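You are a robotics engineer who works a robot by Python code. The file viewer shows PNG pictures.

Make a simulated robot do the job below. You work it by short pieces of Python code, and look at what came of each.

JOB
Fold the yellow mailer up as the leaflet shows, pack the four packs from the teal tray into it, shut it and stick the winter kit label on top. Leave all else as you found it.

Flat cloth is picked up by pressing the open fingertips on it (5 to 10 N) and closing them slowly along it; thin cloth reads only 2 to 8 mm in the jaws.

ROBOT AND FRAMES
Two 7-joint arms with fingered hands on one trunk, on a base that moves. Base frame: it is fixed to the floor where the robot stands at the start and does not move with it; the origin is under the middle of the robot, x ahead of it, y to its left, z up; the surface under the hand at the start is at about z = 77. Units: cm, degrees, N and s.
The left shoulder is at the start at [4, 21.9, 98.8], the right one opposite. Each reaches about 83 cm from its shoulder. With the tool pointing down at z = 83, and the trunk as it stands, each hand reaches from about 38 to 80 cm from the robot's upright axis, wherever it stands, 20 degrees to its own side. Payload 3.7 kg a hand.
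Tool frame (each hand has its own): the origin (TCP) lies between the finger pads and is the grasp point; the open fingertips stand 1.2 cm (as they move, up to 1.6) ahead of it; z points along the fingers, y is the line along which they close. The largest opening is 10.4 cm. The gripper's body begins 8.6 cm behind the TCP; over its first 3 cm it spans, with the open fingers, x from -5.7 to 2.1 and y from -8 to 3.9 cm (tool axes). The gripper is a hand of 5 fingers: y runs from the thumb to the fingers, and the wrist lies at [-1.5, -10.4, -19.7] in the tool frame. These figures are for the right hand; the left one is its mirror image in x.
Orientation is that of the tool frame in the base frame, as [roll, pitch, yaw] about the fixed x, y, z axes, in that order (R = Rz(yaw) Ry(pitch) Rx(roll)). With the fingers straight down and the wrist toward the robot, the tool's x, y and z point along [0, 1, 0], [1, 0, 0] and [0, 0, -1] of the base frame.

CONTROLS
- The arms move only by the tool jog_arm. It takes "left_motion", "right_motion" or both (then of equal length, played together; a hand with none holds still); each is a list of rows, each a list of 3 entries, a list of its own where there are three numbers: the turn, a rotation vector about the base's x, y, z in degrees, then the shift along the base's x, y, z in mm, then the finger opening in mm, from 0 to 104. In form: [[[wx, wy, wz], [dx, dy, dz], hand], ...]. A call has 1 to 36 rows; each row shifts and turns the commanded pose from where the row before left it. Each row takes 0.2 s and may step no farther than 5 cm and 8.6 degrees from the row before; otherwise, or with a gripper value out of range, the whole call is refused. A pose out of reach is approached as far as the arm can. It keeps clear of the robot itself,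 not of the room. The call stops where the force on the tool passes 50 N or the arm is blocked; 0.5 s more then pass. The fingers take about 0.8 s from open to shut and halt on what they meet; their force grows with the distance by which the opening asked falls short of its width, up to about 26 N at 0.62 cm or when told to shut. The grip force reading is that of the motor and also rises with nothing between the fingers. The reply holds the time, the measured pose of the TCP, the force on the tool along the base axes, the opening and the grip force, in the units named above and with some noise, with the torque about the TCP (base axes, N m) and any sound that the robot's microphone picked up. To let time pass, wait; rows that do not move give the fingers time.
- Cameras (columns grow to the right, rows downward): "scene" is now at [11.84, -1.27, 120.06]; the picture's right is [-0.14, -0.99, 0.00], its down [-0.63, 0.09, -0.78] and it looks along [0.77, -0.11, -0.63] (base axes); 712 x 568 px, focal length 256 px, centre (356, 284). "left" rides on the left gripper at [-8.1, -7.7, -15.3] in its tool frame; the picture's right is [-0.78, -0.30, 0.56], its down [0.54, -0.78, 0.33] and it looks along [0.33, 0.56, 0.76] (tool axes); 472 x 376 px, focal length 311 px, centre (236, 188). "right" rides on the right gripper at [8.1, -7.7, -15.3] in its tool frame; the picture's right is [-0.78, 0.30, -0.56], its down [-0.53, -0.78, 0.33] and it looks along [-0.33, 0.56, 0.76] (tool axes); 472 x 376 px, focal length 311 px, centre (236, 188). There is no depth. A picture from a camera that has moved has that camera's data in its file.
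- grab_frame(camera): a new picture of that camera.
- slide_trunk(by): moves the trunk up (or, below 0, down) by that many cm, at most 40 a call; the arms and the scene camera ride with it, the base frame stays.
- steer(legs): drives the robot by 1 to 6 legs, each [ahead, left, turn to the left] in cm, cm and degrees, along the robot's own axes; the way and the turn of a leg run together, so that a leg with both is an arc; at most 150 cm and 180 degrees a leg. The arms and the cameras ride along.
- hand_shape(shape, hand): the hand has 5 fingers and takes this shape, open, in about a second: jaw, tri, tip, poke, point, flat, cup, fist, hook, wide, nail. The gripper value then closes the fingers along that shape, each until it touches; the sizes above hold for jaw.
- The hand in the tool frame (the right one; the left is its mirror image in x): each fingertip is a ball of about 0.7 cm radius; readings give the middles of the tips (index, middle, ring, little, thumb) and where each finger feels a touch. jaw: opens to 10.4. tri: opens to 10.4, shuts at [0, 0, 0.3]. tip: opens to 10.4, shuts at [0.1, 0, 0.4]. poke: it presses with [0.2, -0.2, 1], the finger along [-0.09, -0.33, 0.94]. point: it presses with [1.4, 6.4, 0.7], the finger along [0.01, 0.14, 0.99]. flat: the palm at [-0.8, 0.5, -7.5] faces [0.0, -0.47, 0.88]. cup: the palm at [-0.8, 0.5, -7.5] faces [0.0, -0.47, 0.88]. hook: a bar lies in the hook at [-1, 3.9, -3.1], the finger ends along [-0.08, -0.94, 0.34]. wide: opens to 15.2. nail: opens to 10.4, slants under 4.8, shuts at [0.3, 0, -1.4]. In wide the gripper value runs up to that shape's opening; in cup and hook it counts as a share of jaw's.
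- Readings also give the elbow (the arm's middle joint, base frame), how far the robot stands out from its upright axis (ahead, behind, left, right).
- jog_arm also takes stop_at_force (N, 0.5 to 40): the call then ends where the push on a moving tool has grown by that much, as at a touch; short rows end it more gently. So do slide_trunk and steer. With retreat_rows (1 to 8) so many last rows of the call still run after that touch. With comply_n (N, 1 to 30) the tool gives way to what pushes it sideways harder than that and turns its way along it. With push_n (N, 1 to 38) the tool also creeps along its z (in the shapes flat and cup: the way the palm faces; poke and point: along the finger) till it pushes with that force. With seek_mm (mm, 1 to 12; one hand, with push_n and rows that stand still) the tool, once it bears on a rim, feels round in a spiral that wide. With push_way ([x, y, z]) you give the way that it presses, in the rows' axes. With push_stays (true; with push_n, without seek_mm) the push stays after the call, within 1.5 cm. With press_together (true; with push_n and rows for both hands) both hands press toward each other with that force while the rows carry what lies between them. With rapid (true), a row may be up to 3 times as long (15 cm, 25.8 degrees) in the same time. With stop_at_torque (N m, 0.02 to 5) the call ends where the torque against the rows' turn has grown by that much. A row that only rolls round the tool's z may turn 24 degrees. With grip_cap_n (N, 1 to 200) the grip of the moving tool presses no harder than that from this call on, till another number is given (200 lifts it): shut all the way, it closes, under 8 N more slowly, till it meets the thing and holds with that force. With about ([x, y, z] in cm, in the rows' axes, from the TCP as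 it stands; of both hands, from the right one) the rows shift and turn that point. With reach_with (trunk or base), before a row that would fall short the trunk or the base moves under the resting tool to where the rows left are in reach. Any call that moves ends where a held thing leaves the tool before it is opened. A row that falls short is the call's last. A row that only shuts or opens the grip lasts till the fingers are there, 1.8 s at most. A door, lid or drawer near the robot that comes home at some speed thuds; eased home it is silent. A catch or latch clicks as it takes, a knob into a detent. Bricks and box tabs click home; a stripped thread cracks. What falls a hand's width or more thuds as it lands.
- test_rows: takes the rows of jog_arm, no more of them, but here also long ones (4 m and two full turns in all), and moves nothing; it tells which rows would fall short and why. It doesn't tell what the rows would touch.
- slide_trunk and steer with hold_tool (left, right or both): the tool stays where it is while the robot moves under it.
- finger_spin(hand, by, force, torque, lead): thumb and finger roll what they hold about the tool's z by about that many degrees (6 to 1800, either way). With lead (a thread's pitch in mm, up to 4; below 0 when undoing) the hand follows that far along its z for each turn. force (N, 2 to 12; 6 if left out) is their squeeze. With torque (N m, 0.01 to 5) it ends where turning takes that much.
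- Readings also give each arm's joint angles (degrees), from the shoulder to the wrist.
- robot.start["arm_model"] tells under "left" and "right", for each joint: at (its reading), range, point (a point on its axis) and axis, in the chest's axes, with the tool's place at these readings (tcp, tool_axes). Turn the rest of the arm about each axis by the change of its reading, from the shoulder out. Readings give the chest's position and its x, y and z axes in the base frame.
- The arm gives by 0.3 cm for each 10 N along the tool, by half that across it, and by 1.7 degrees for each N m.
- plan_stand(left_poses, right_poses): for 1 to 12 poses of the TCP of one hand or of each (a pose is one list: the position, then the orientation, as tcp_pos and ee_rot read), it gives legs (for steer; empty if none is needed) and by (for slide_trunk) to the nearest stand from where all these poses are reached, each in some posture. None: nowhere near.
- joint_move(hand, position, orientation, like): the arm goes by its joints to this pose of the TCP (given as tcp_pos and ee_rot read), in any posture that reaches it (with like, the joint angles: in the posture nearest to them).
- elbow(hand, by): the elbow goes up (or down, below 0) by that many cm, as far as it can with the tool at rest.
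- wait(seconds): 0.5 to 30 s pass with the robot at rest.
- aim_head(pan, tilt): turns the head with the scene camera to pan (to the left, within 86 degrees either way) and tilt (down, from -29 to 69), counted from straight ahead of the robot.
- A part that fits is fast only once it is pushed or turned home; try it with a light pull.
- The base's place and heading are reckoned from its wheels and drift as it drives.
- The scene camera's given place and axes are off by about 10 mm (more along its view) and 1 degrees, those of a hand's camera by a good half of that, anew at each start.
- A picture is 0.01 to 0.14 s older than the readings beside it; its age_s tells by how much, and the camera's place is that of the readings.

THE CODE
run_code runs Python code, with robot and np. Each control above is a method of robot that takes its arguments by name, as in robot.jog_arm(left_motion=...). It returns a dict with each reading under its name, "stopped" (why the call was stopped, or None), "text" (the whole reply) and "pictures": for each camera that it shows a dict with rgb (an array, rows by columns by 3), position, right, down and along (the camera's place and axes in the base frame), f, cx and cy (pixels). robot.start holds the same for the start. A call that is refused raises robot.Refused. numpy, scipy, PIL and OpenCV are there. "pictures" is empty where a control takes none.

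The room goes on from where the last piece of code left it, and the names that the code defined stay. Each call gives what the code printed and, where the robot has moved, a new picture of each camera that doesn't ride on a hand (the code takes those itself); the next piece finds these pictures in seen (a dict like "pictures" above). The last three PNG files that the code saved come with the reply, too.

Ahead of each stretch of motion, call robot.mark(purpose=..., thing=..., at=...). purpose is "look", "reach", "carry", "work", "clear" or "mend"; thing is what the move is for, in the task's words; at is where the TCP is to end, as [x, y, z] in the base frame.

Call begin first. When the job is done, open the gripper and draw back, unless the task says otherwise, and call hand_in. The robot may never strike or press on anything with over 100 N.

Request:
begin()

```text
The code runs in /workdir/runs/start0.
time: 0.0
left_tcp_pos: [39.86, 28.28, 103.64]
left_ee_rot: [-179.9, 0.1, 90.0]
left_ft_force: [-0.8, -0.4, -0.8]
left_moment: [0.03, 0.0, -0.03]
left_gripper_width: 10.38
left_finger_force: 0.0
left_shape: jaw
left_fingertips: [[-0.59, 5.85, 0.28], [1.14, 5.94, 0.37], [2.76, 5.93, 0.03], [4.29, 5.7, -1.88], [0.01, -5.93, 0.17]]
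left_joint angles: [96.5, 58.5, -42.3, 115.0, 84.0, -115.2, 48.6]
left_elbow: [21.62, 48.3, 102.4]
right_tcp_pos: [59.3, -15.63, 104.26]
right_ee_rot: [-179.8, 0.0, 90.1]
right_ft_force: [0.9, -0.3, 0.4]
right_moment: [0.05, -0.01, 0.01]
right_gripper_width: 10.38
right_finger_force: 0.1
right_shape: jaw
right_fingertips: [[0.55, 5.73, 0.31], [-1.13, 5.88, 0.35], [-2.74, 5.91, -0.01], [-4.3, 5.7, -1.87], [-0.01, -5.91, 0.24]]
right_joint angles: [99.1, 23.2, -52.4, 72.4, 56.9, -104.2, 36.4]
right_elbow: [33.19, -33.09, 104.84]
trunk travel left (down, up): [-22.5, 24.6]
robot x, y, heading: [0.09, 0.25, -0.1]
stands out: [67.0, 42.8, 56.2, 40.8]
chest position: [0.19, 0.19, 98.85]
chest axes: [[1.0, 0.0, -0.0016], [0.0, 1.0, -0.0008], [0.0016, 0.0008, 1.0]]
head pan, tilt: [-8.0, 39.1]
at 0 s; pictures: scene
```

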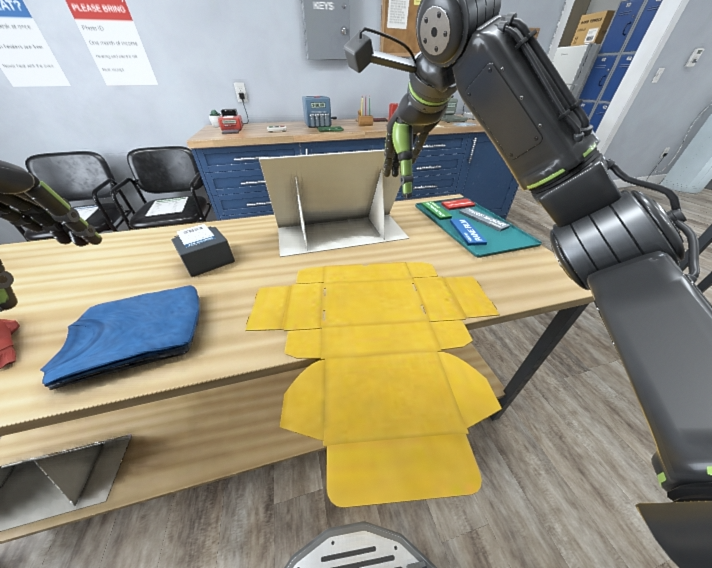

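```python
from PIL import Image
import json
print(robot.start.keys())
print(robot.start['text'] if 'text' in robot.start else '')
print(robot.start['arm_model'])
def save(p,name,scale=2,crop=None):
    im=Image.fromarray(np.asarray(p['rgb']).astype(np.uint8))
    if crop: im=im.crop(crop)
    im=im.resize((int(im.width*scale),int(im.height*scale)),Image.LANCZOS)
    im.save(name)
r=robot.grab_frame(camera='scene'); S0=r['pictures']['scene']
print({k:v for k,v in S0.items() if k!='rgb'})
save(S0,'s0.png',2)
r=robot.grab_frame(camera='left'); L0=r['pictures']['left']; save(L0,'l0.png',2)
r=robot.grab_frame(camera='right'); R0=r['pictures']['right']; save(R0,'r0.png',2)
print({k:v for k,v in L0.items() if k!='rgb'})
print({k:v for k,v in R0.items() if k!='rgb'})
```

```text
dict_keys(['stopped', 'text', 'time', 'left_tcp_pos', 'left_ee_rot', 'left_ft_force', 'left_moment', 'left_gripper_width', 'left_finger_force', 'left_shape', 'left_fingertips', 'left_joint angles', 'left_elbow', 'right_tcp_pos', 'right_ee_rot', 'right_ft_force', 'right_moment', 'right_gripper_width', 'right_finger_force', 'right_shape', 'right_fingertips', 'right_joint angles', 'right_elbow', 'trunk travel left (down, up)', 'robot x, y, heading', 'stands out', 'chest position', 'chest axes', 'head pan, tilt', 'pictures', 'arm_model'])
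time: 0.0
left_tcp_pos: [39.86, 28.28, 103.64]
left_ee_rot: [-179.9, 0.1, 90.0]
left_ft_force: [-0.8, -0.4, -0.8]
left_moment: [0.03, 0.0, -0.03]
left_gripper_width: 10.38
left_finger_force: 0.0
left_shape: jaw
left_fingertips: [[-0.59, 5.85, 0.28], [1.14, 5.94, 0.37], [2.76, 5.93, 0.03], [4.29, 5.7, -1.88], [0.01, -5.93, 0.17]]
left_joint angles: [96.5, 58.5, -42.3, 115.0, 84.0, -115.2, 48.6]
left_elbow: [21.62, 48.3, 102.4]
right_tcp_pos: [59.3, -15.63, 104.26]
right_ee_rot: [-179.8, 0.0, 90.1]
right_ft_force: [0.9, -0.3, 0.4]
right_moment: [0.05, -0.01, 0.01]
right_gripper_width: 10.38
right_finger_force: 0.1
right_shape: jaw
right_fingertips: [[0.55, 5.73, 0.31], [-1.13, 5.88, 0.35], [-2.74, 5.91, -0.01], [-4.3, 5.7, -1.87], [-0.01, -5.91, 0.24]]
right_joint angles: [99.1, 23.2, -52.4, 72.4, 56.9, -104.2, 36.4]
right_elbow: [33.19, -33.09, 104.84]
trunk travel left (down, up): [-22.5, 24.6]
robot x, y, heading: [0.09, 0.25, -0.1]
stands out: [67.0, 42.8, 56.2, 40.8]
chest position: [0.19, 0.19, 98.85]
chest axes: [[1.0, 0.0, -0.0016], [0.0, 1.0, -0.0008], [0.0016, 0.0008, 1.0]]
head pan, tilt: [-8.0, 39.1]
{'left': {'at': [96.47, 58.52, -42.25, 114.97, 84.01, -115.21, 48.62], 'range': [[-66.0, 170.0], [-23.0, 147.0], [-147.0, 147.0], [2.0, 144.0], [-164.0, 164.0], [-115.0, 115.0], [-172.0, 172.0]], 'point': [[3.84, 14.98, 0.08], [3.84, 21.83, 0.08], [8.78, 29.95, 0.66], [21.27, 48.18, 3.6], [24.69, 43.07, 10.95], [29.08, 29.55, 24.89], [32.4, 29.56, 20.5]], 'axis': [[0.0, -1.0, -0.0008], [-0.1142, -0.0008, 0.9935], [-0.5188, -0.8528, -0.0604], [0.7039, -0.386, -0.5962], [-0.2208, 0.6788, -0.7003], [-0.5979, -0.6615, -0.4527], [-0.603, -0.0008, 0.7977]], 'slides': [False, False, False, False, False, False, False], 'tcp': [39.56, 28.07, 5.18], 'tool_axes': [[-0.0009, 1.0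, 0.0003], [1.0, 0.0009, 0.0015], [0.0015, 0.0003, -1.0]]}, 'right': {'at': [99.15, 23.16, -52.41, 72.39, 56.95, -104.18, 36.43], 'range': [[-66.0, 170.0], [-23.0, 147.0], [-147.0, 147.0], [2.0, 144.0], [-164.0, 164.0], [-115.0, 115.0], [-172.0, 172.0]], 'point': [[3.84, -15.14, 0.05], [3.84, -21.99, 0.05], [12.48, -25.74, 1.45], [33.05, -33.02, 6.03], [39.09, -28.82, 12.16], [48.54, -17.37, 25.43], [51.86, -17.37, 21.05]], 'axis': [[0.0, -1.0, -0.0008], [0.1606, 0.0008, -0.987], [0.9075, -0.3933, 0.1473], [-0.364, -0.5615, 0.7431], [0.4743, 0.5749, 0.6667], [0.4734, -0.8051, 0.3575], [0.6034, 0.0007, -0.7974]], 'slides': [False, False, False, False, False, False, False], 'tcp': [59.02, -15.85, 5.73], 'tool_axes': [[0.0002, 1.0, 0.001], [1.0, -0.0002, 0.002], [0.002, 0.001, -1.0]]}}
{'position': array([ 11.84,  -1.27, 120.06]), 'right': array([-0.1397, -0.9902,  0.001 ]), 'down': array([-0.6253,  0.0874, -0.7755]), 'along': array([ 0.7678, -0.109 , -0.6314]), 'f': 256.4, 'cx': 356.0, 'cy': 284.0, 'age_s': 0.023}
{'position': array([ 32.23,  19.96, 119.12]), 'right': array([-0.2963, -0.7784, -0.5535]), 'down': array([-0.7777,  0.533 , -0.3333]), 'along': array([ 0.5545,  0.3317, -0.7632]), 'f': 311.4, 'cx': 236.0, 'cy': 188.0, 'age_s': 0.027}
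{'position': array([ 51.71,  -7.69, 119.33]), 'right': array([ 0.2969, -0.7758,  0.5568]), 'down': array([-0.7777, -0.5348, -0.3304]), 'along': array([ 0.5541, -0.3349, -0.7621]), 'f': 311.4, 'cx': 236.0, 'cy': 188.0, 'age_s': 0.037}
at 0 s; pictures: s0.png, l0.png, r0.png
```

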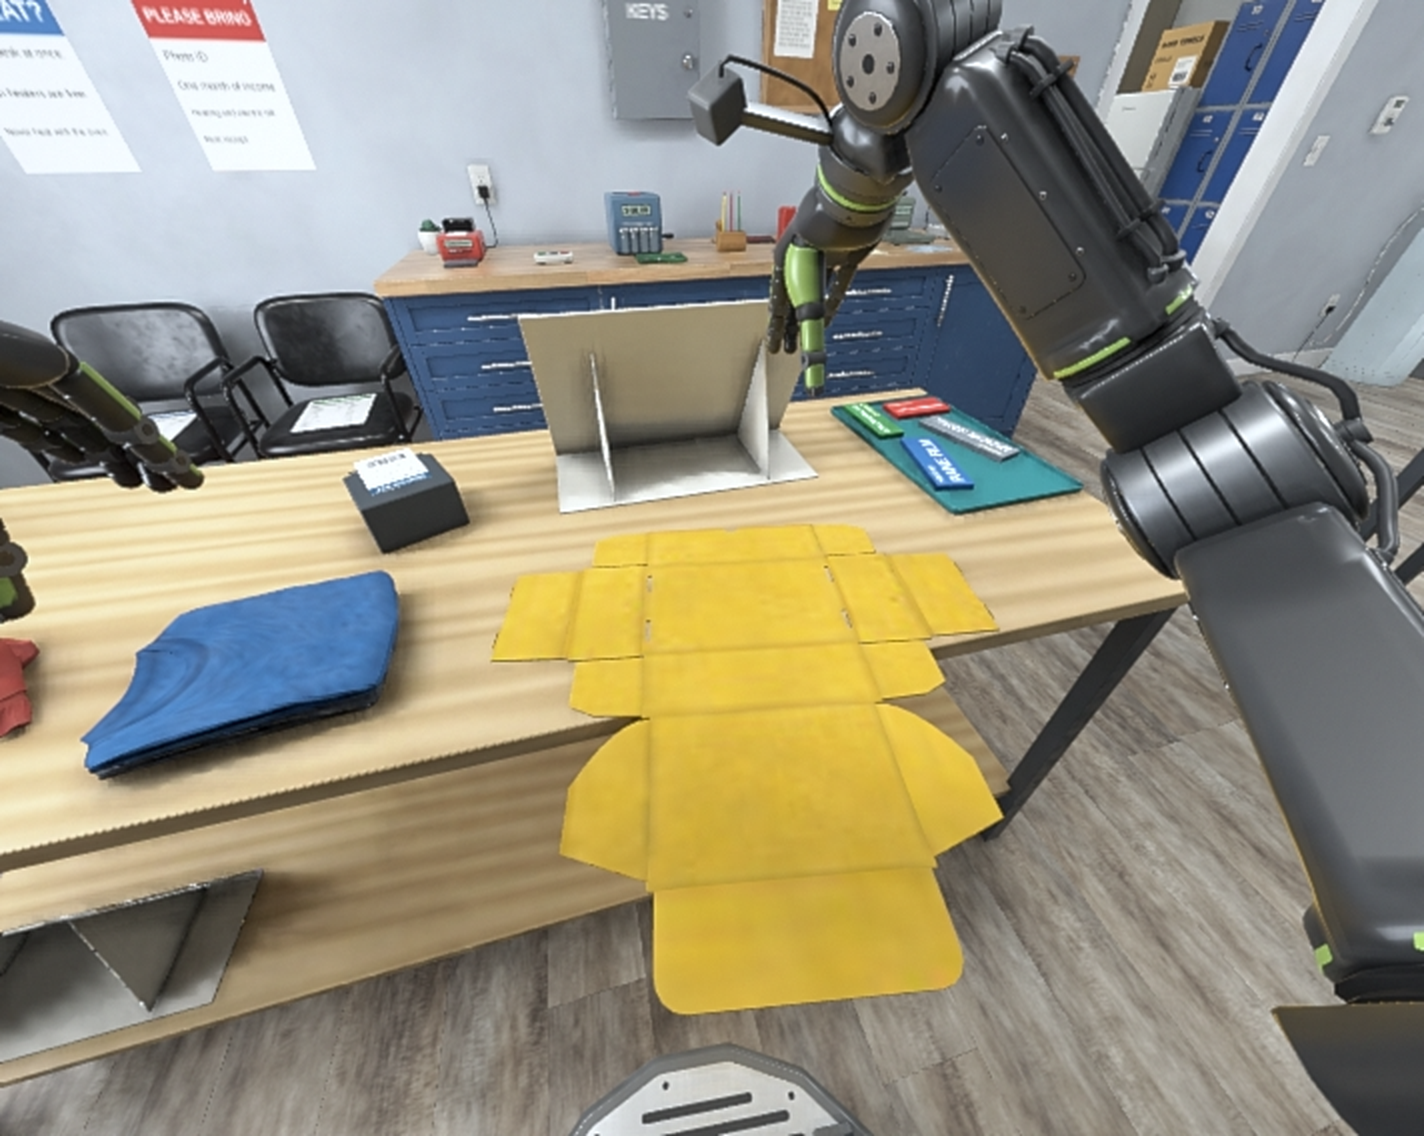

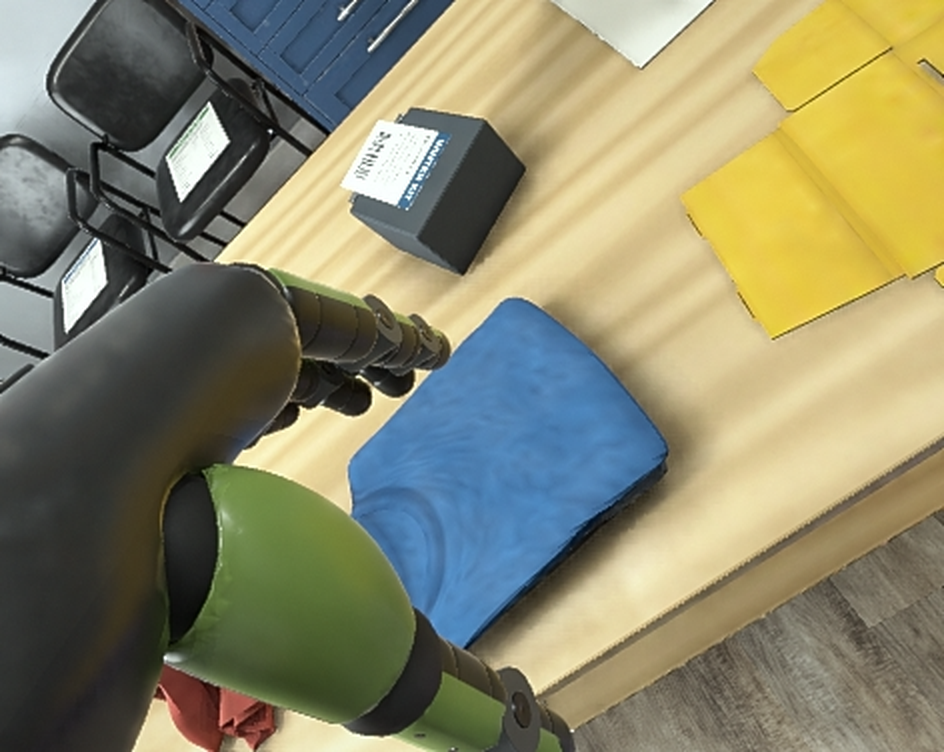

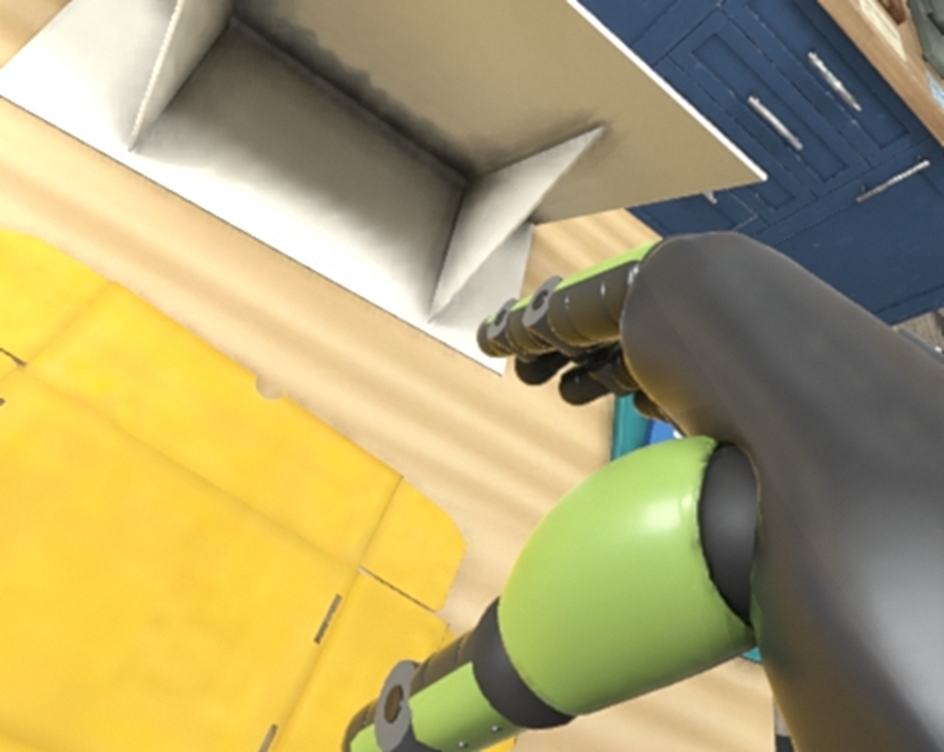

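```python
def ray(p,u,v):
    d=np.array(p['along'])+np.array(p['right'])*(u-p['cx'])/p['f']+np.array(p['down'])*(v-p['cy'])/p['f']
    return np.array(p['position'],float),d/np.linalg.norm(d)
def onz(p,u,v,z=77.):
    o,d=ray(p,u,v); return o+d*(z-o[2])/d[2]
def proj(p,X):
    q=np.array(X,float)-np.array(p['position']); a=q@np.array(p['along'])
    return np.array([p['cx']+p['f']*(q@np.array(p['right']))/a,p['cy']+p['f']*(q@np.array(p['down']))/a])
def tri(*obs):
    A=np.zeros((3,3));b=np.zeros(3);rs=[]
    for p,u,v in obs:
        o,d=ray(p,u,v);M=np.eye(3)-np.outer(d,d);A+=M;b+=M@o;rs.append((o,M))
    X=np.linalg.solve(A,b)
    return X,[round(float(np.linalg.norm(M@(X-o))),2) for o,M in rs]
np.set_printoptions(precision=2,suppress=True,linewidth=150)
pts={'base FL':(648,564),'base FR':(827,556),'base NL':(645,656),'base NR':(860,644),'back NL':(648,717),'back NR':(880,703),'lid NL':(648,890),'lid NR':(934,866),
'flapL':(660,1012),'flapR':(960,985),'front L':(648,533),'front R':(812,525),'wingL far':(518,575),'wingL near':(492,661),'wingR far':(947,553),'wingR near':(998,629),
'stand NL':(560,513),'stand NR':(818,477),'stand FL':(556,455),'stand FR':(780,430),'tableNR':(1188,592),'tableN':(0,855),'tableFR':(920,389),'tableF':(0,490),
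'tray1':(832,408),'tray2':(955,513),'tray3':(1083,488),'tray4':(925,396),'lab1':(384,553),'lab2':(469,523)}
for k,(u,v) in pts.items(): print(k,onz(S0,u/2,v/2,77))
print(tri((S0,560/2,513/2),(L0,641/2,68/2)))
print(tri((S0,818/2,477/2),(R0,502/2,375/2)))
print(tri((S0,492/2,661/2),(L0,774/2,338/2)))
print(tri((S0,812/2,525/2),(R0,402/2,476/2)))
print(tri((S0,384/2,553/2),(L0,463/2,275/2)))
import cv2
def ortho(p,x0,x1,y0,y1,z=77.,s=10,name=None,grid=5):
    xs=np.arange(x1,x0,-1/s); ys=np.arange(y1,y0,-1/s)
    X,Y=np.meshgrid(xs,ys,indexing='ij')
    Q=np.stack([X,Y,np.full_like(X,z)],-1)-np.array(p['position'])
    a=Q@np.array(p['along']); u=p['cx']+p['f']*(Q@np.array(p['right']))/a; v=p['cy']+p['f']*(Q@np.array(p['down']))/a
    u[a<=0]=-99
    im=cv2.remap(np.asarray(p['rgb']).astype(np.uint8),(u-0.5).astype(np.float32),(v-0.5).astype(np.float32),cv2.INTER_CUBIC)
    im=np.ascontiguousarray(im)
    if grid:
        for x in np.arange(np.ceil(x0/grid)*grid,x1,grid):
            r=int((x1-x)*s); cv2.line(im,(0,r),(12,r),(255,0,0),1); cv2.putText(im,'%g'%x,(14,r+4),0,0.4,(255,0,0),1)
            for y in np.arange(np.ceil(y0/grid)*grid,y1,grid):
                c=int((y1-y)*s); cv2.circle(im,(c,r),1,(255,0,0),-1)
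        for y in np.arange(np.ceil(y0/grid)*grid,y1,grid):
            c=int((y1-y)*s); cv2.line(im,(c,0),(c,12),(255,0,0),1); cv2.putText(im,'%g'%y,(c-10,24),0,0.4,(255,0,0),1)
    if name: Image.fromarray(im).save(name)
    return im
ortho(S0,5,115,-80,60,77,9,'o0.png',10)
save(S0,'s0c.png',5,(390,180,560,270))
```

```text
base FL [66.23 -0.31 77.  ]
base FR [ 64.6  -24.67  77.  ]
base NL [50.06  0.72 77.  ]
base NR [ 48.48 -23.31  77.  ]
back NL [42.17  0.74 77.  ]
back NR [ 40.58 -22.43  77.  ]
lid NL [26.95  1.4  77.  ]
lid NR [ 25.53 -20.65  77.  ]
flapL [19.79  0.95 77.  ]
flapR [ 18.39 -18.91  77.  ]
front L [73.45 -0.63 77.  ]
front R [ 72.15 -24.8   77.  ]
wingL far [66.28 16.61 77.  ]
wingL near [51.66 17.22 77.  ]
wingR far [ 62.96 -41.29  77.  ]
wingR near [ 48.49 -40.03  77.  ]
stand NL [80.63 12.48 77.  ]
stand NR [ 85.98 -29.99  77.  ]
stand FL [100.43  14.89  77.  ]
stand FR [105.34 -28.15  77.  ]
tableNR [ 51.16 -67.4   77.  ]
tableN [36.53 51.8  77.  ]
tableFR [122.92 -65.94  77.  ]
tableF [100.24 103.49  77.  ]
tray1 [114.76 -41.98  77.  ]
tray2 [ 72.27 -47.46  77.  ]
tray3 [ 76.41 -72.15  77.  ]
tray4 [118.6  -65.08  77.  ]
lab1 [73.7 35.6 77. ]
lab2 [79.72 25.66 77.  ]
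(array([79.33, 12.15, 77.93]), [0.11, 0.11])
(array([ 83.5 , -28.73,  78.36]), [0.3, 0.3])
(array([50.86, 16.8 , 77.91]), [0.05, 0.05])
(array([ 70.18, -23.66,  78.34]), [0.37, 0.37])
(array([72.89, 35.16, 77.53]), [0.04, 0.04])
at 0 s; pictures: o0.png, s0c.png
```

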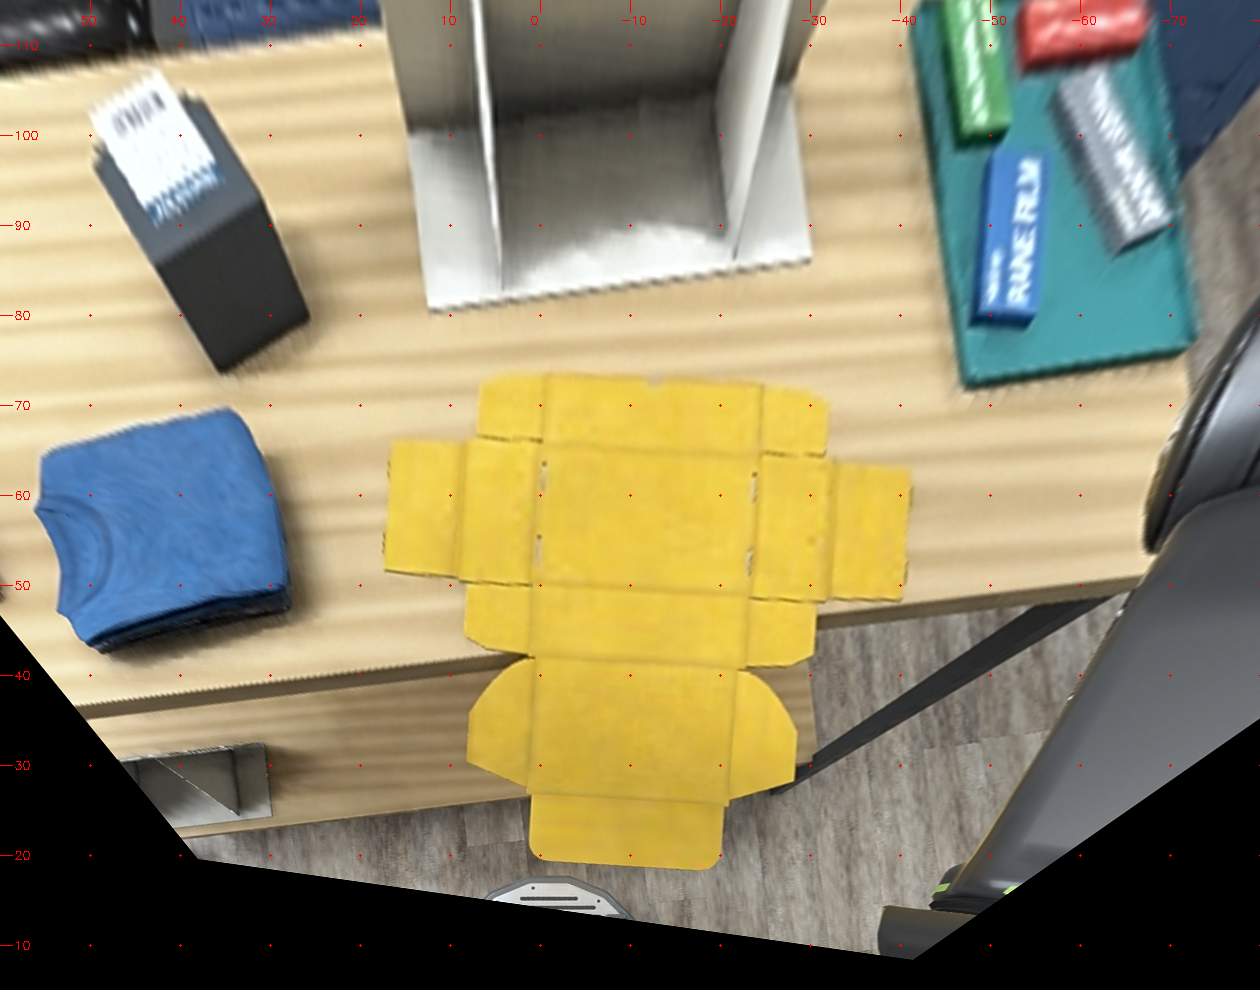

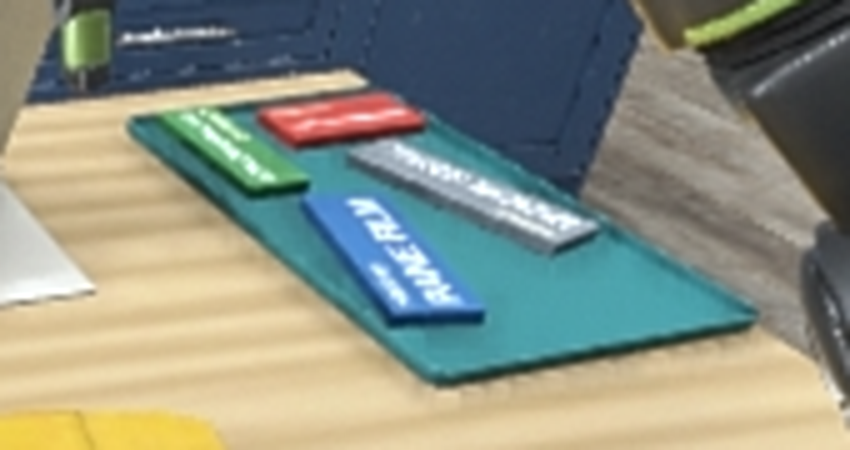

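```python
robot.mark(purpose='look',thing='leaflet',at=[59.3,-15.6,104.3])
r=robot.aim_head(pan=50,tilt=32)
S1=robot.grab_frame(camera='scene')['pictures']['scene']; save(S1,'s1.png',2)
r=robot.aim_head(pan=-65,tilt=35)
S2=robot.grab_frame(camera='scene')['pictures']['scene']; save(S2,'s2.png',2)
print(r['text'])
```

```text
time: 4.0
left_tcp_pos: [39.85, 28.27, 103.62]
left_ee_rot: [-179.8, 0.1, 90.0]
left_ft_force: [-0.4, -0.4, -0.8]
left_moment: [-0.03, -0.02, 0.02]
left_gripper_width: 10.38
left_finger_force: 0.1
left_shape: jaw
left_fingertips: [[-0.59, 5.85, 0.28], [1.14, 5.94, 0.37], [2.76, 5.93, 0.03], [4.29, 5.7, -1.88], [0.01, -5.93, 0.17]]
left_joint angles: [96.4, 58.5, -42.2, 114.9, 84.1, -115.2, 48.6]
left_elbow: [21.62, 48.3, 102.4]
right_tcp_pos: [59.3, -15.64, 104.26]
right_ee_rot: [-179.8, 0.1, 90.1]
right_ft_force: [0.0, 0.3, -0.1]
right_moment: [0.01, 0.02, -0.01]
right_gripper_width: 10.38
right_finger_force: 0.1
right_shape: jaw
right_fingertips: [[0.55, 5.73, 0.31], [-1.13, 5.88, 0.35], [-2.74, 5.91, -0.01], [-4.3, 5.7, -1.87], [-0.01, -5.91, 0.24]]
right_joint angles: [99.2, 23.1, -52.4, 72.3, 57.0, -104.2, 36.4]
right_elbow: [33.19, -33.09, 104.84]
trunk travel left (down, up): [-22.5, 24.6]
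robot x, y, heading: [0.09, 0.25, -0.1]
stands out: [67.0, 42.8, 56.2, 40.8]
chest position: [0.19, 0.19, 98.85]
chest axes: [[1.0, 0.0, -0.0016], [0.0, 1.0, -0.0008], [0.0016, 0.0008, 1.0]]
head pan, tilt: [-65.0, 35.1]
at 4 s; pictures: scene, s1.png, s2.png
```

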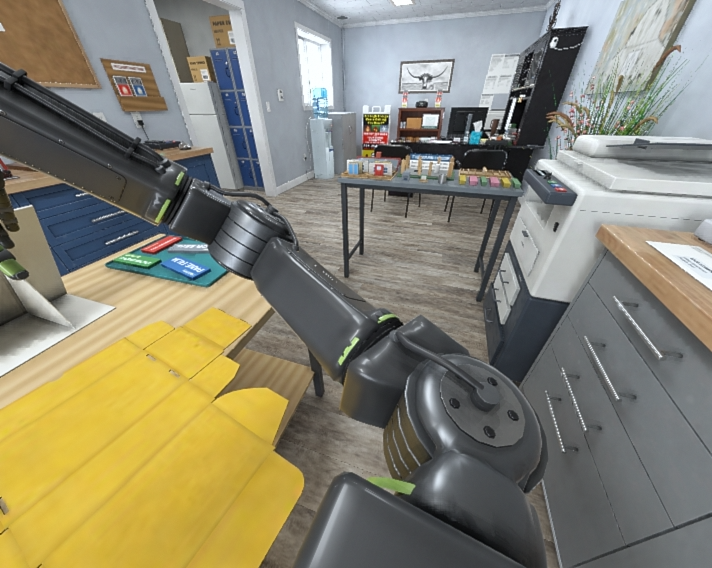

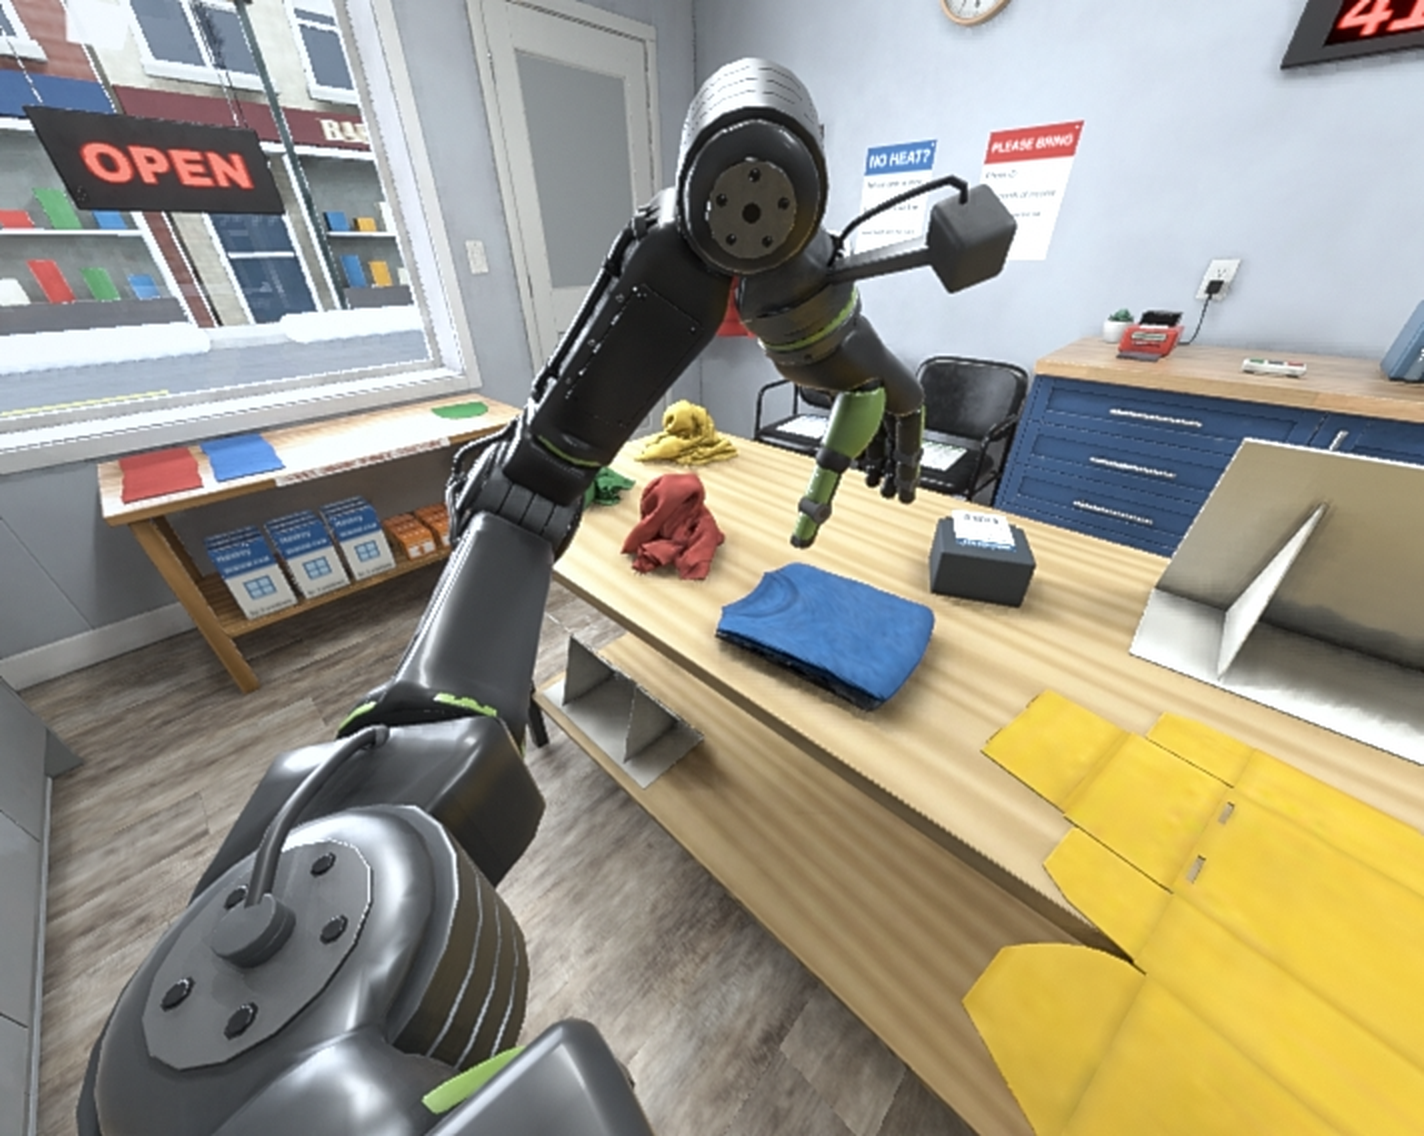

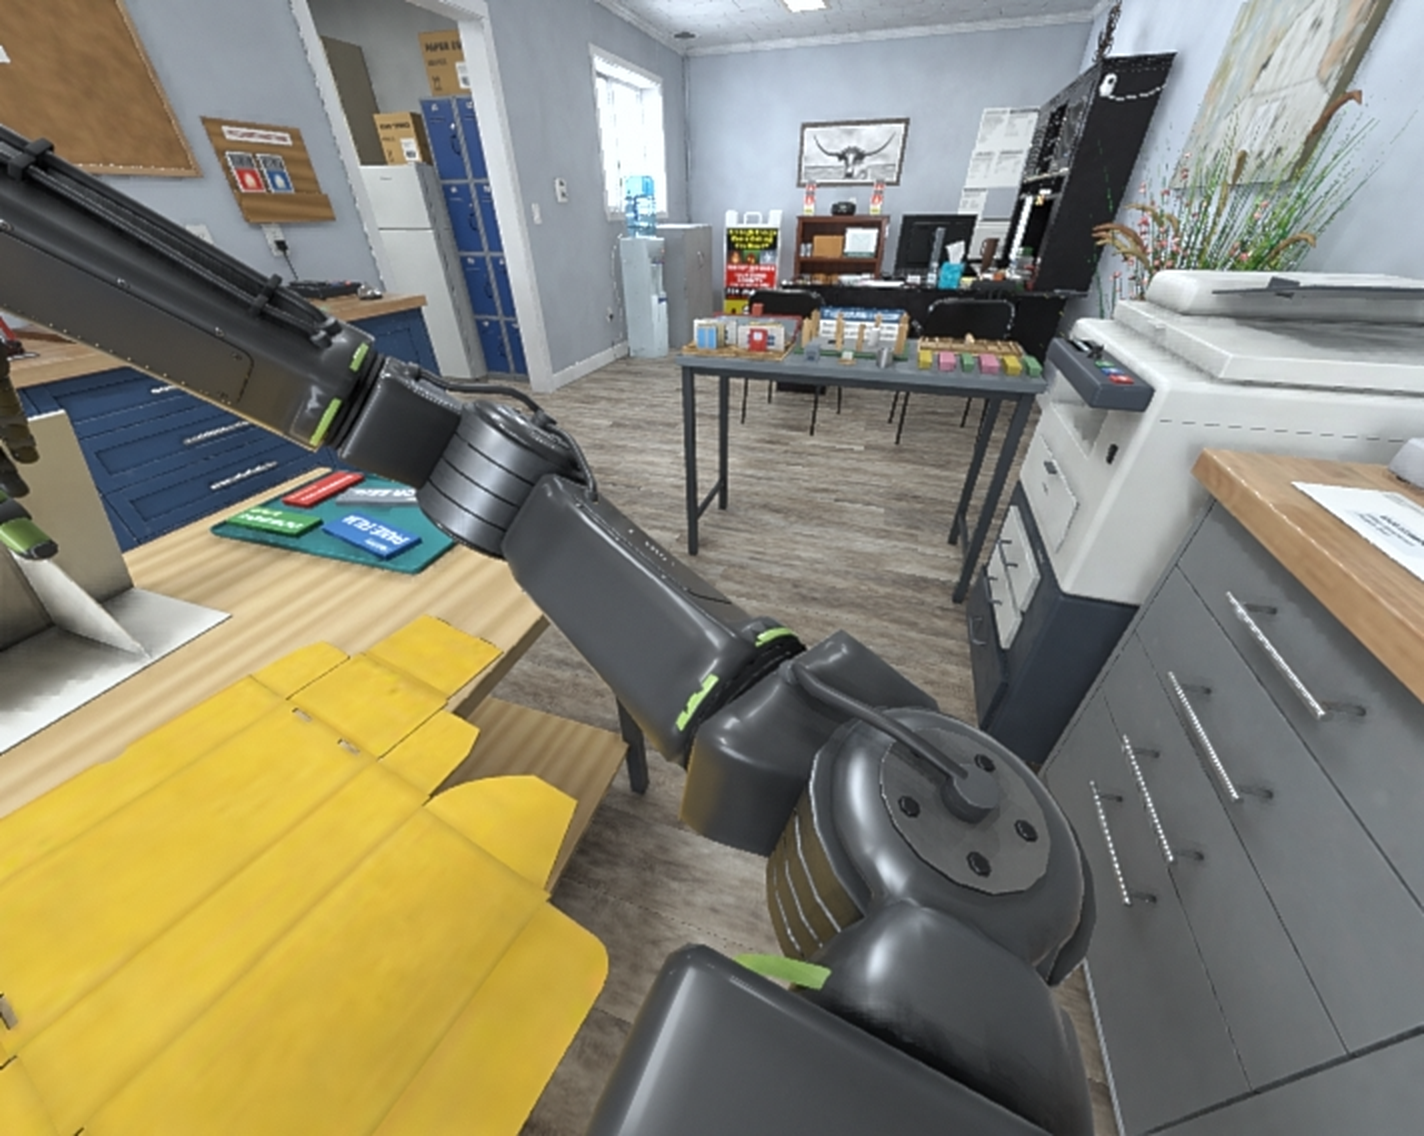

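```python
for k,(p,u,v) in {'tableleg NR':(S2,640,795),'grey leg1':(S2,693,555),'grey leg2':(S2,958,602),'grey leg3':(S2,723,508),'copier1':(S2,968,630),'copier2':(S2,980,730),'copier3':(S2,1040,775),'cab1':(S2,1085,965),'cab2':(S2,1120,1130),'door':(S2,553,392),'doorL':(S2,480,378),
 'leg NR s0':(S0,990,842),'leg NL':(S1,540,747),'cabL':(S1,48,775),'cabL2':(S1,40,1000),'side':(S1,250,692)}.items():
    print(k,onz(p,u/2,v/2,0))
for z in (88,90,92):
  for k,(p,u,v) in {'blue top L':(S0,375,285),'blue top R':(S2,425,296),'blue mid':(S0,770,265),'blue s1':(S1,1035,362),'grey cab':(S2,1205,450),'grey cab2':(S2,1423,640)}.items():
    print(z,k,onz(p,u/2,v/2,z))
print(tri((S0,375/2,285/2),(S1,1035/2,362/2)))
print('stand top',tri((S0,518/2,315/2),(S1,1245/2,438/2)))
print('stand foot',tri((S0,556/2,455/2),(S1,1155/2,587/2)))
print('stand topR',tri((S2,65/2,411/2),(R0,766/2,178/2)))
print('shelf corner',tri((S0,1010/2,790/2),(S2,627/2,743/2)))
for p in (S1,S2): print({k:v for k,v in p.items() if k!='rgb'})
a=ortho(S2,-100,260,-280,60,0,3,None,20)
b=ortho(S0,-100,260,-280,60,0,3,None,20)
Image.fromarray(a).save('fl.png')
```

```text
tableleg NR [ 53.34 -67.26   0.  ]
grey leg1 [  90.29 -170.11    0.  ]
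grey leg2 [ -13.91 -183.95    0.  ]
grey leg3 [  95.72 -213.62    0.  ]
copier1 [ -18.13 -168.72   -0.  ]
copier2 [ -23.41 -124.83    0.  ]
copier3 [ -38.07 -116.17    0.  ]
cab1 [-43.92 -73.69   0.  ]
cab2 [-46.44 -50.73   0.  ]
door [ 297.44 -332.57    0.  ]
doorL [ 381.15 -338.41    0.  ]
leg NR s0 [ 52.96 -70.09   0.  ]
leg NL [ 33.2 113.8   0. ]
cabL [-72.84 190.76   0.  ]
cabL2 [-64.29 119.75   0.  ]
side [-29.13 193.92  -0.  ]
88 blue top L [201.09  76.26  88.  ]
88 blue top R [ 233.18 -189.41   88.  ]
88 blue mid [219.59 -51.78  88.  ]
88 blue s1 [209.75  78.51  88.  ]
88 grey cab [ -33.57 -116.94   88.  ]
88 grey cab2 [-38.65 -68.82  88.  ]
90 blue top L [189.29  71.42  90.  ]
90 blue top R [ 219.34 -178.4    90.  ]
90 blue mid [206.63 -48.63  90.  ]
90 blue s1 [197.67  74.27  90.  ]
90 grey cab [ -31.12 -110.35   90.  ]
90 grey cab2 [-35.89 -65.17  90.  ]
92 blue top L [177.48  66.58  92.  ]
92 blue top R [ 205.49 -167.38   92.  ]
92 blue mid [193.67 -45.47  92.  ]
92 blue s1 [185.6   70.03  92.  ]
92 grey cab [ -28.68 -103.76   92.  ]
92 grey cab2 [-33.14 -61.52  92.  ]
(array([187.4 ,  70.65,  91.01]), [0.68, 0.68])
stand top (array([ 80.42,  12.23, 105.11]), [0.18, 0.18])
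stand foot (array([92.85, 13.52, 81.1 ]), [0.37, 0.37])
stand topR (array([ 88.61, -28.42, 103.73]), [0.17, 0.17])
shelf corner (array([ 51.45, -62.96,  27.67]), [0.15, 0.15])
{'position': array([  8.77,   7.95, 121.28]), 'right': array([ 0.77, -0.64, -0.  ]), 'down': array([-0.34, -0.41, -0.85]), 'along': array([ 0.54,  0.65, -0.53]), 'f': 256.4, 'cx': 356.0, 'cy': 284.0, 'age_s': 0.038}
{'position': array([  6.43,  -9.  , 120.76]), 'right': array([-0.91, -0.42,  0.  ]), 'down': array([-0.24,  0.52, -0.82]), 'along': array([ 0.35, -0.74, -0.57]), 'f': 256.4, 'cx': 356.0, 'cy': 284.0, 'age_s': 0.046}
at 4 s; pictures: fl.png
```

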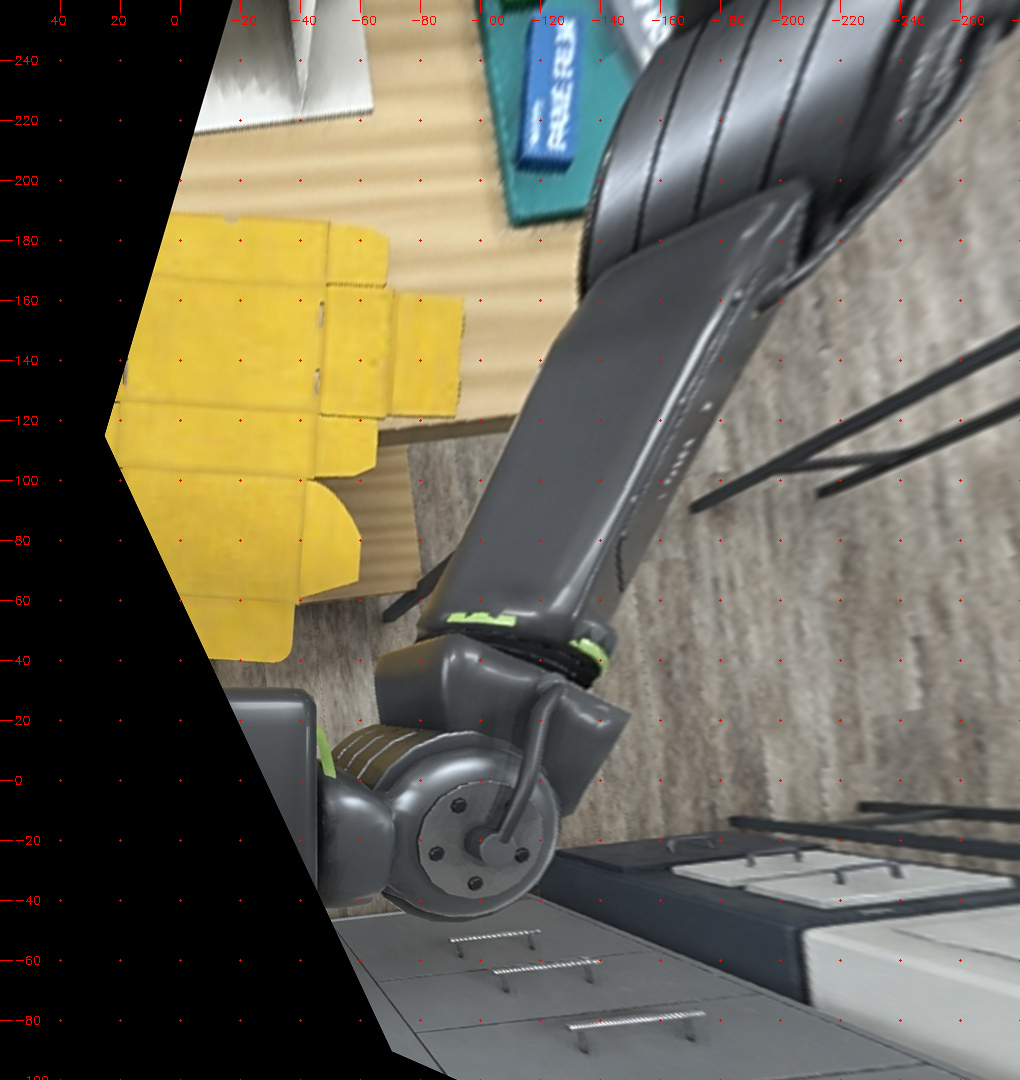

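```python
from scipy.spatial.transform import Rotation as Rot
from scipy.optimize import least_squares
AM=robot.start['arm_model']
def RM(rpy): return Rot.from_euler('xyz',rpy,degrees=True).as_matrix()
def RPY(R): return Rot.from_matrix(R).as_euler('xyz',degrees=True)
def rv(ax,deg): 
    ax=np.array(ax,float); return Rot.from_rotvec(ax/np.linalg.norm(ax)*np.radians(deg)).as_matrix()
def fk_chest(h,q,allp=False):
    m=AM[h]; R=np.eye(3); t=np.zeros(3); ps=[]
    for i in range(7):
        p=np.array(m['point'][i]); Ri=rv(m['axis'][i],q[i]-m['at'][i])
        ps.append(R@p+t)
        t=R@(p-Ri@p)+t; R=R@Ri
    P=R@np.array(m['tcp'])+t; Rt=R@np.array(m['tool_axes']).T
    return (P,Rt,ps) if allp else (P,Rt)
def room(X): 
    c,s=np.cos(np.radians(7)),np.sin(np.radians(7)); return np.array([c*X[0]+s*X[1],-s*X[0]+c*X[1]])
for z in (80,90,100):
    print(z,[room(onz(S2,u/2,v/2,z)) for u,v in ((1110,410),(1048,345),(1060,595),(1195,470),(680,360),(1045,385))])
for h in ('left','right'):
    P=np.array(AM[h]['point']); print(h,np.linalg.norm(P[3]-P[1]),np.linalg.norm(P[5]-P[3]),np.linalg.norm(P[6]-P[5]), (np.array(AM[h]['tool_axes'])@(P[5]-AM[h]['tcp'])),(np.array(AM[h]['tool_axes'])@(P[6]-AM[h]['tcp'])),np.array(AM[h]['tool_axes'])@np.array(AM[h]['axis'][6]))
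save(S1,'a.png',6,(440,235,540,315)); save(L0,'b.png',6,(150,40,280,150))
```

```text
80 [array([ -49.35, -160.23]), array([ -49.54, -237.69]), array([-21.33, -73.13]), array([ -54.3 , -124.52]), array([  69.69, -174.15]), array([ -38.34, -179.6 ])]
90 [array([ -35.94, -123.3 ]), array([ -36.09, -181.76]), array([-14.8 , -57.57]), array([-39.68, -96.36]), array([  53.89, -133.81]), array([ -27.63, -137.92])]
100 [array([-22.54, -86.37]), array([ -22.64, -125.83]), array([ -8.27, -42.01]), array([-25.06, -68.19]), array([ 38.09, -93.46]), array([-16.93, -96.24])]
left 31.788642625944256 29.348545108744315 5.504053052069902 [  1.5  -10.45 -19.73] [  1.5   -7.14 -15.33] [-0.  -0.6 -0.8]
right 31.7906495687018 29.346594350963453 5.4960713241369055 [ -1.5  -10.44 -19.72] [ -1.51  -7.13 -15.34] [0.  0.6 0.8]
at 4 s; pictures: a.png, b.png
```

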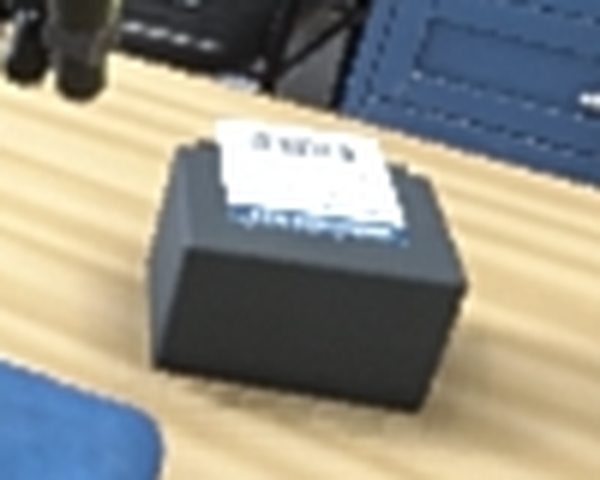

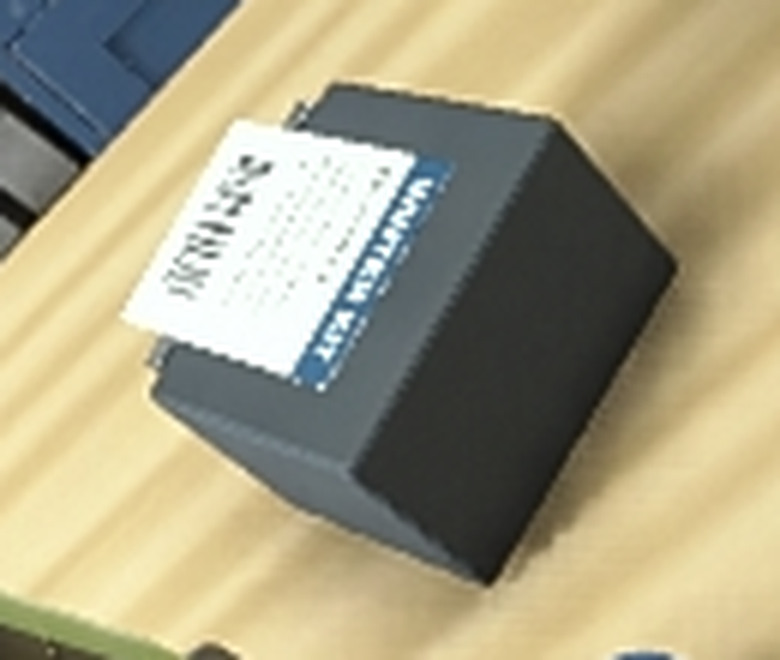

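```python
def show(r,keys=None):
    out=[]
    if r.get('stopped'): out.append('STOPPED: '+str(r['stopped']))
    for l in r['text'].split('\n'):
        if any(l.startswith(k) for k in ('left_fingertips','right_fingertips','left_shape','right_shape','chest axes','head pan','stands','left_elbow','right_elbow','trunk travel')): continue
        if keys and not any(k in l for k in keys) and (l.startswith('left_') or l.startswith('right_')): continue
        out.append(l)
    print(' | '.join(out))
robot.mark(purpose='look',thing='leaflet',at=[89,-126,104.3])
r=robot.steer(legs=[[6.3,-54.7,7],[10,-30,0],[1,-36,0]]); show(r)
r=robot.aim_head(pan=15,tilt=42)
S3=robot.grab_frame(camera='scene')['pictures']['scene']; save(S3,'s3.png',2)
```

```text
time: 11.3 | left_tcp_pos: [63.25, -85.99, 103.67] | left_ee_rot: [-179.8, 0.1, 95.4] | left_ft_force: [-0.3, -0.5, -0.3] | left_moment: [0.01, 0.03, 0.01] | left_gripper_width: 10.38 | left_finger_force: 0.0 | left_joint angles: [96.4, 58.5, -42.3, 114.9, 84.1, -115.2, 48.6] | right_tcp_pos: [86.71, -127.93, 104.18] | right_ee_rot: [180.0, 0.0, 95.4] | right_ft_force: [-1.0, 0.6, 0.8] | right_moment: [0.0, -0.03, 0.01] | right_gripper_width: 10.38 | right_finger_force: 0.1 | right_joint angles: [99.2, 23.1, -52.4, 72.3, 57.0, -104.2, 36.4] | robot x, y, heading: [25.66, -117.89, 5.3] | chest position: [26.3, -117.73, 98.84]
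at 13 s; pictures: scene, s3.png
```

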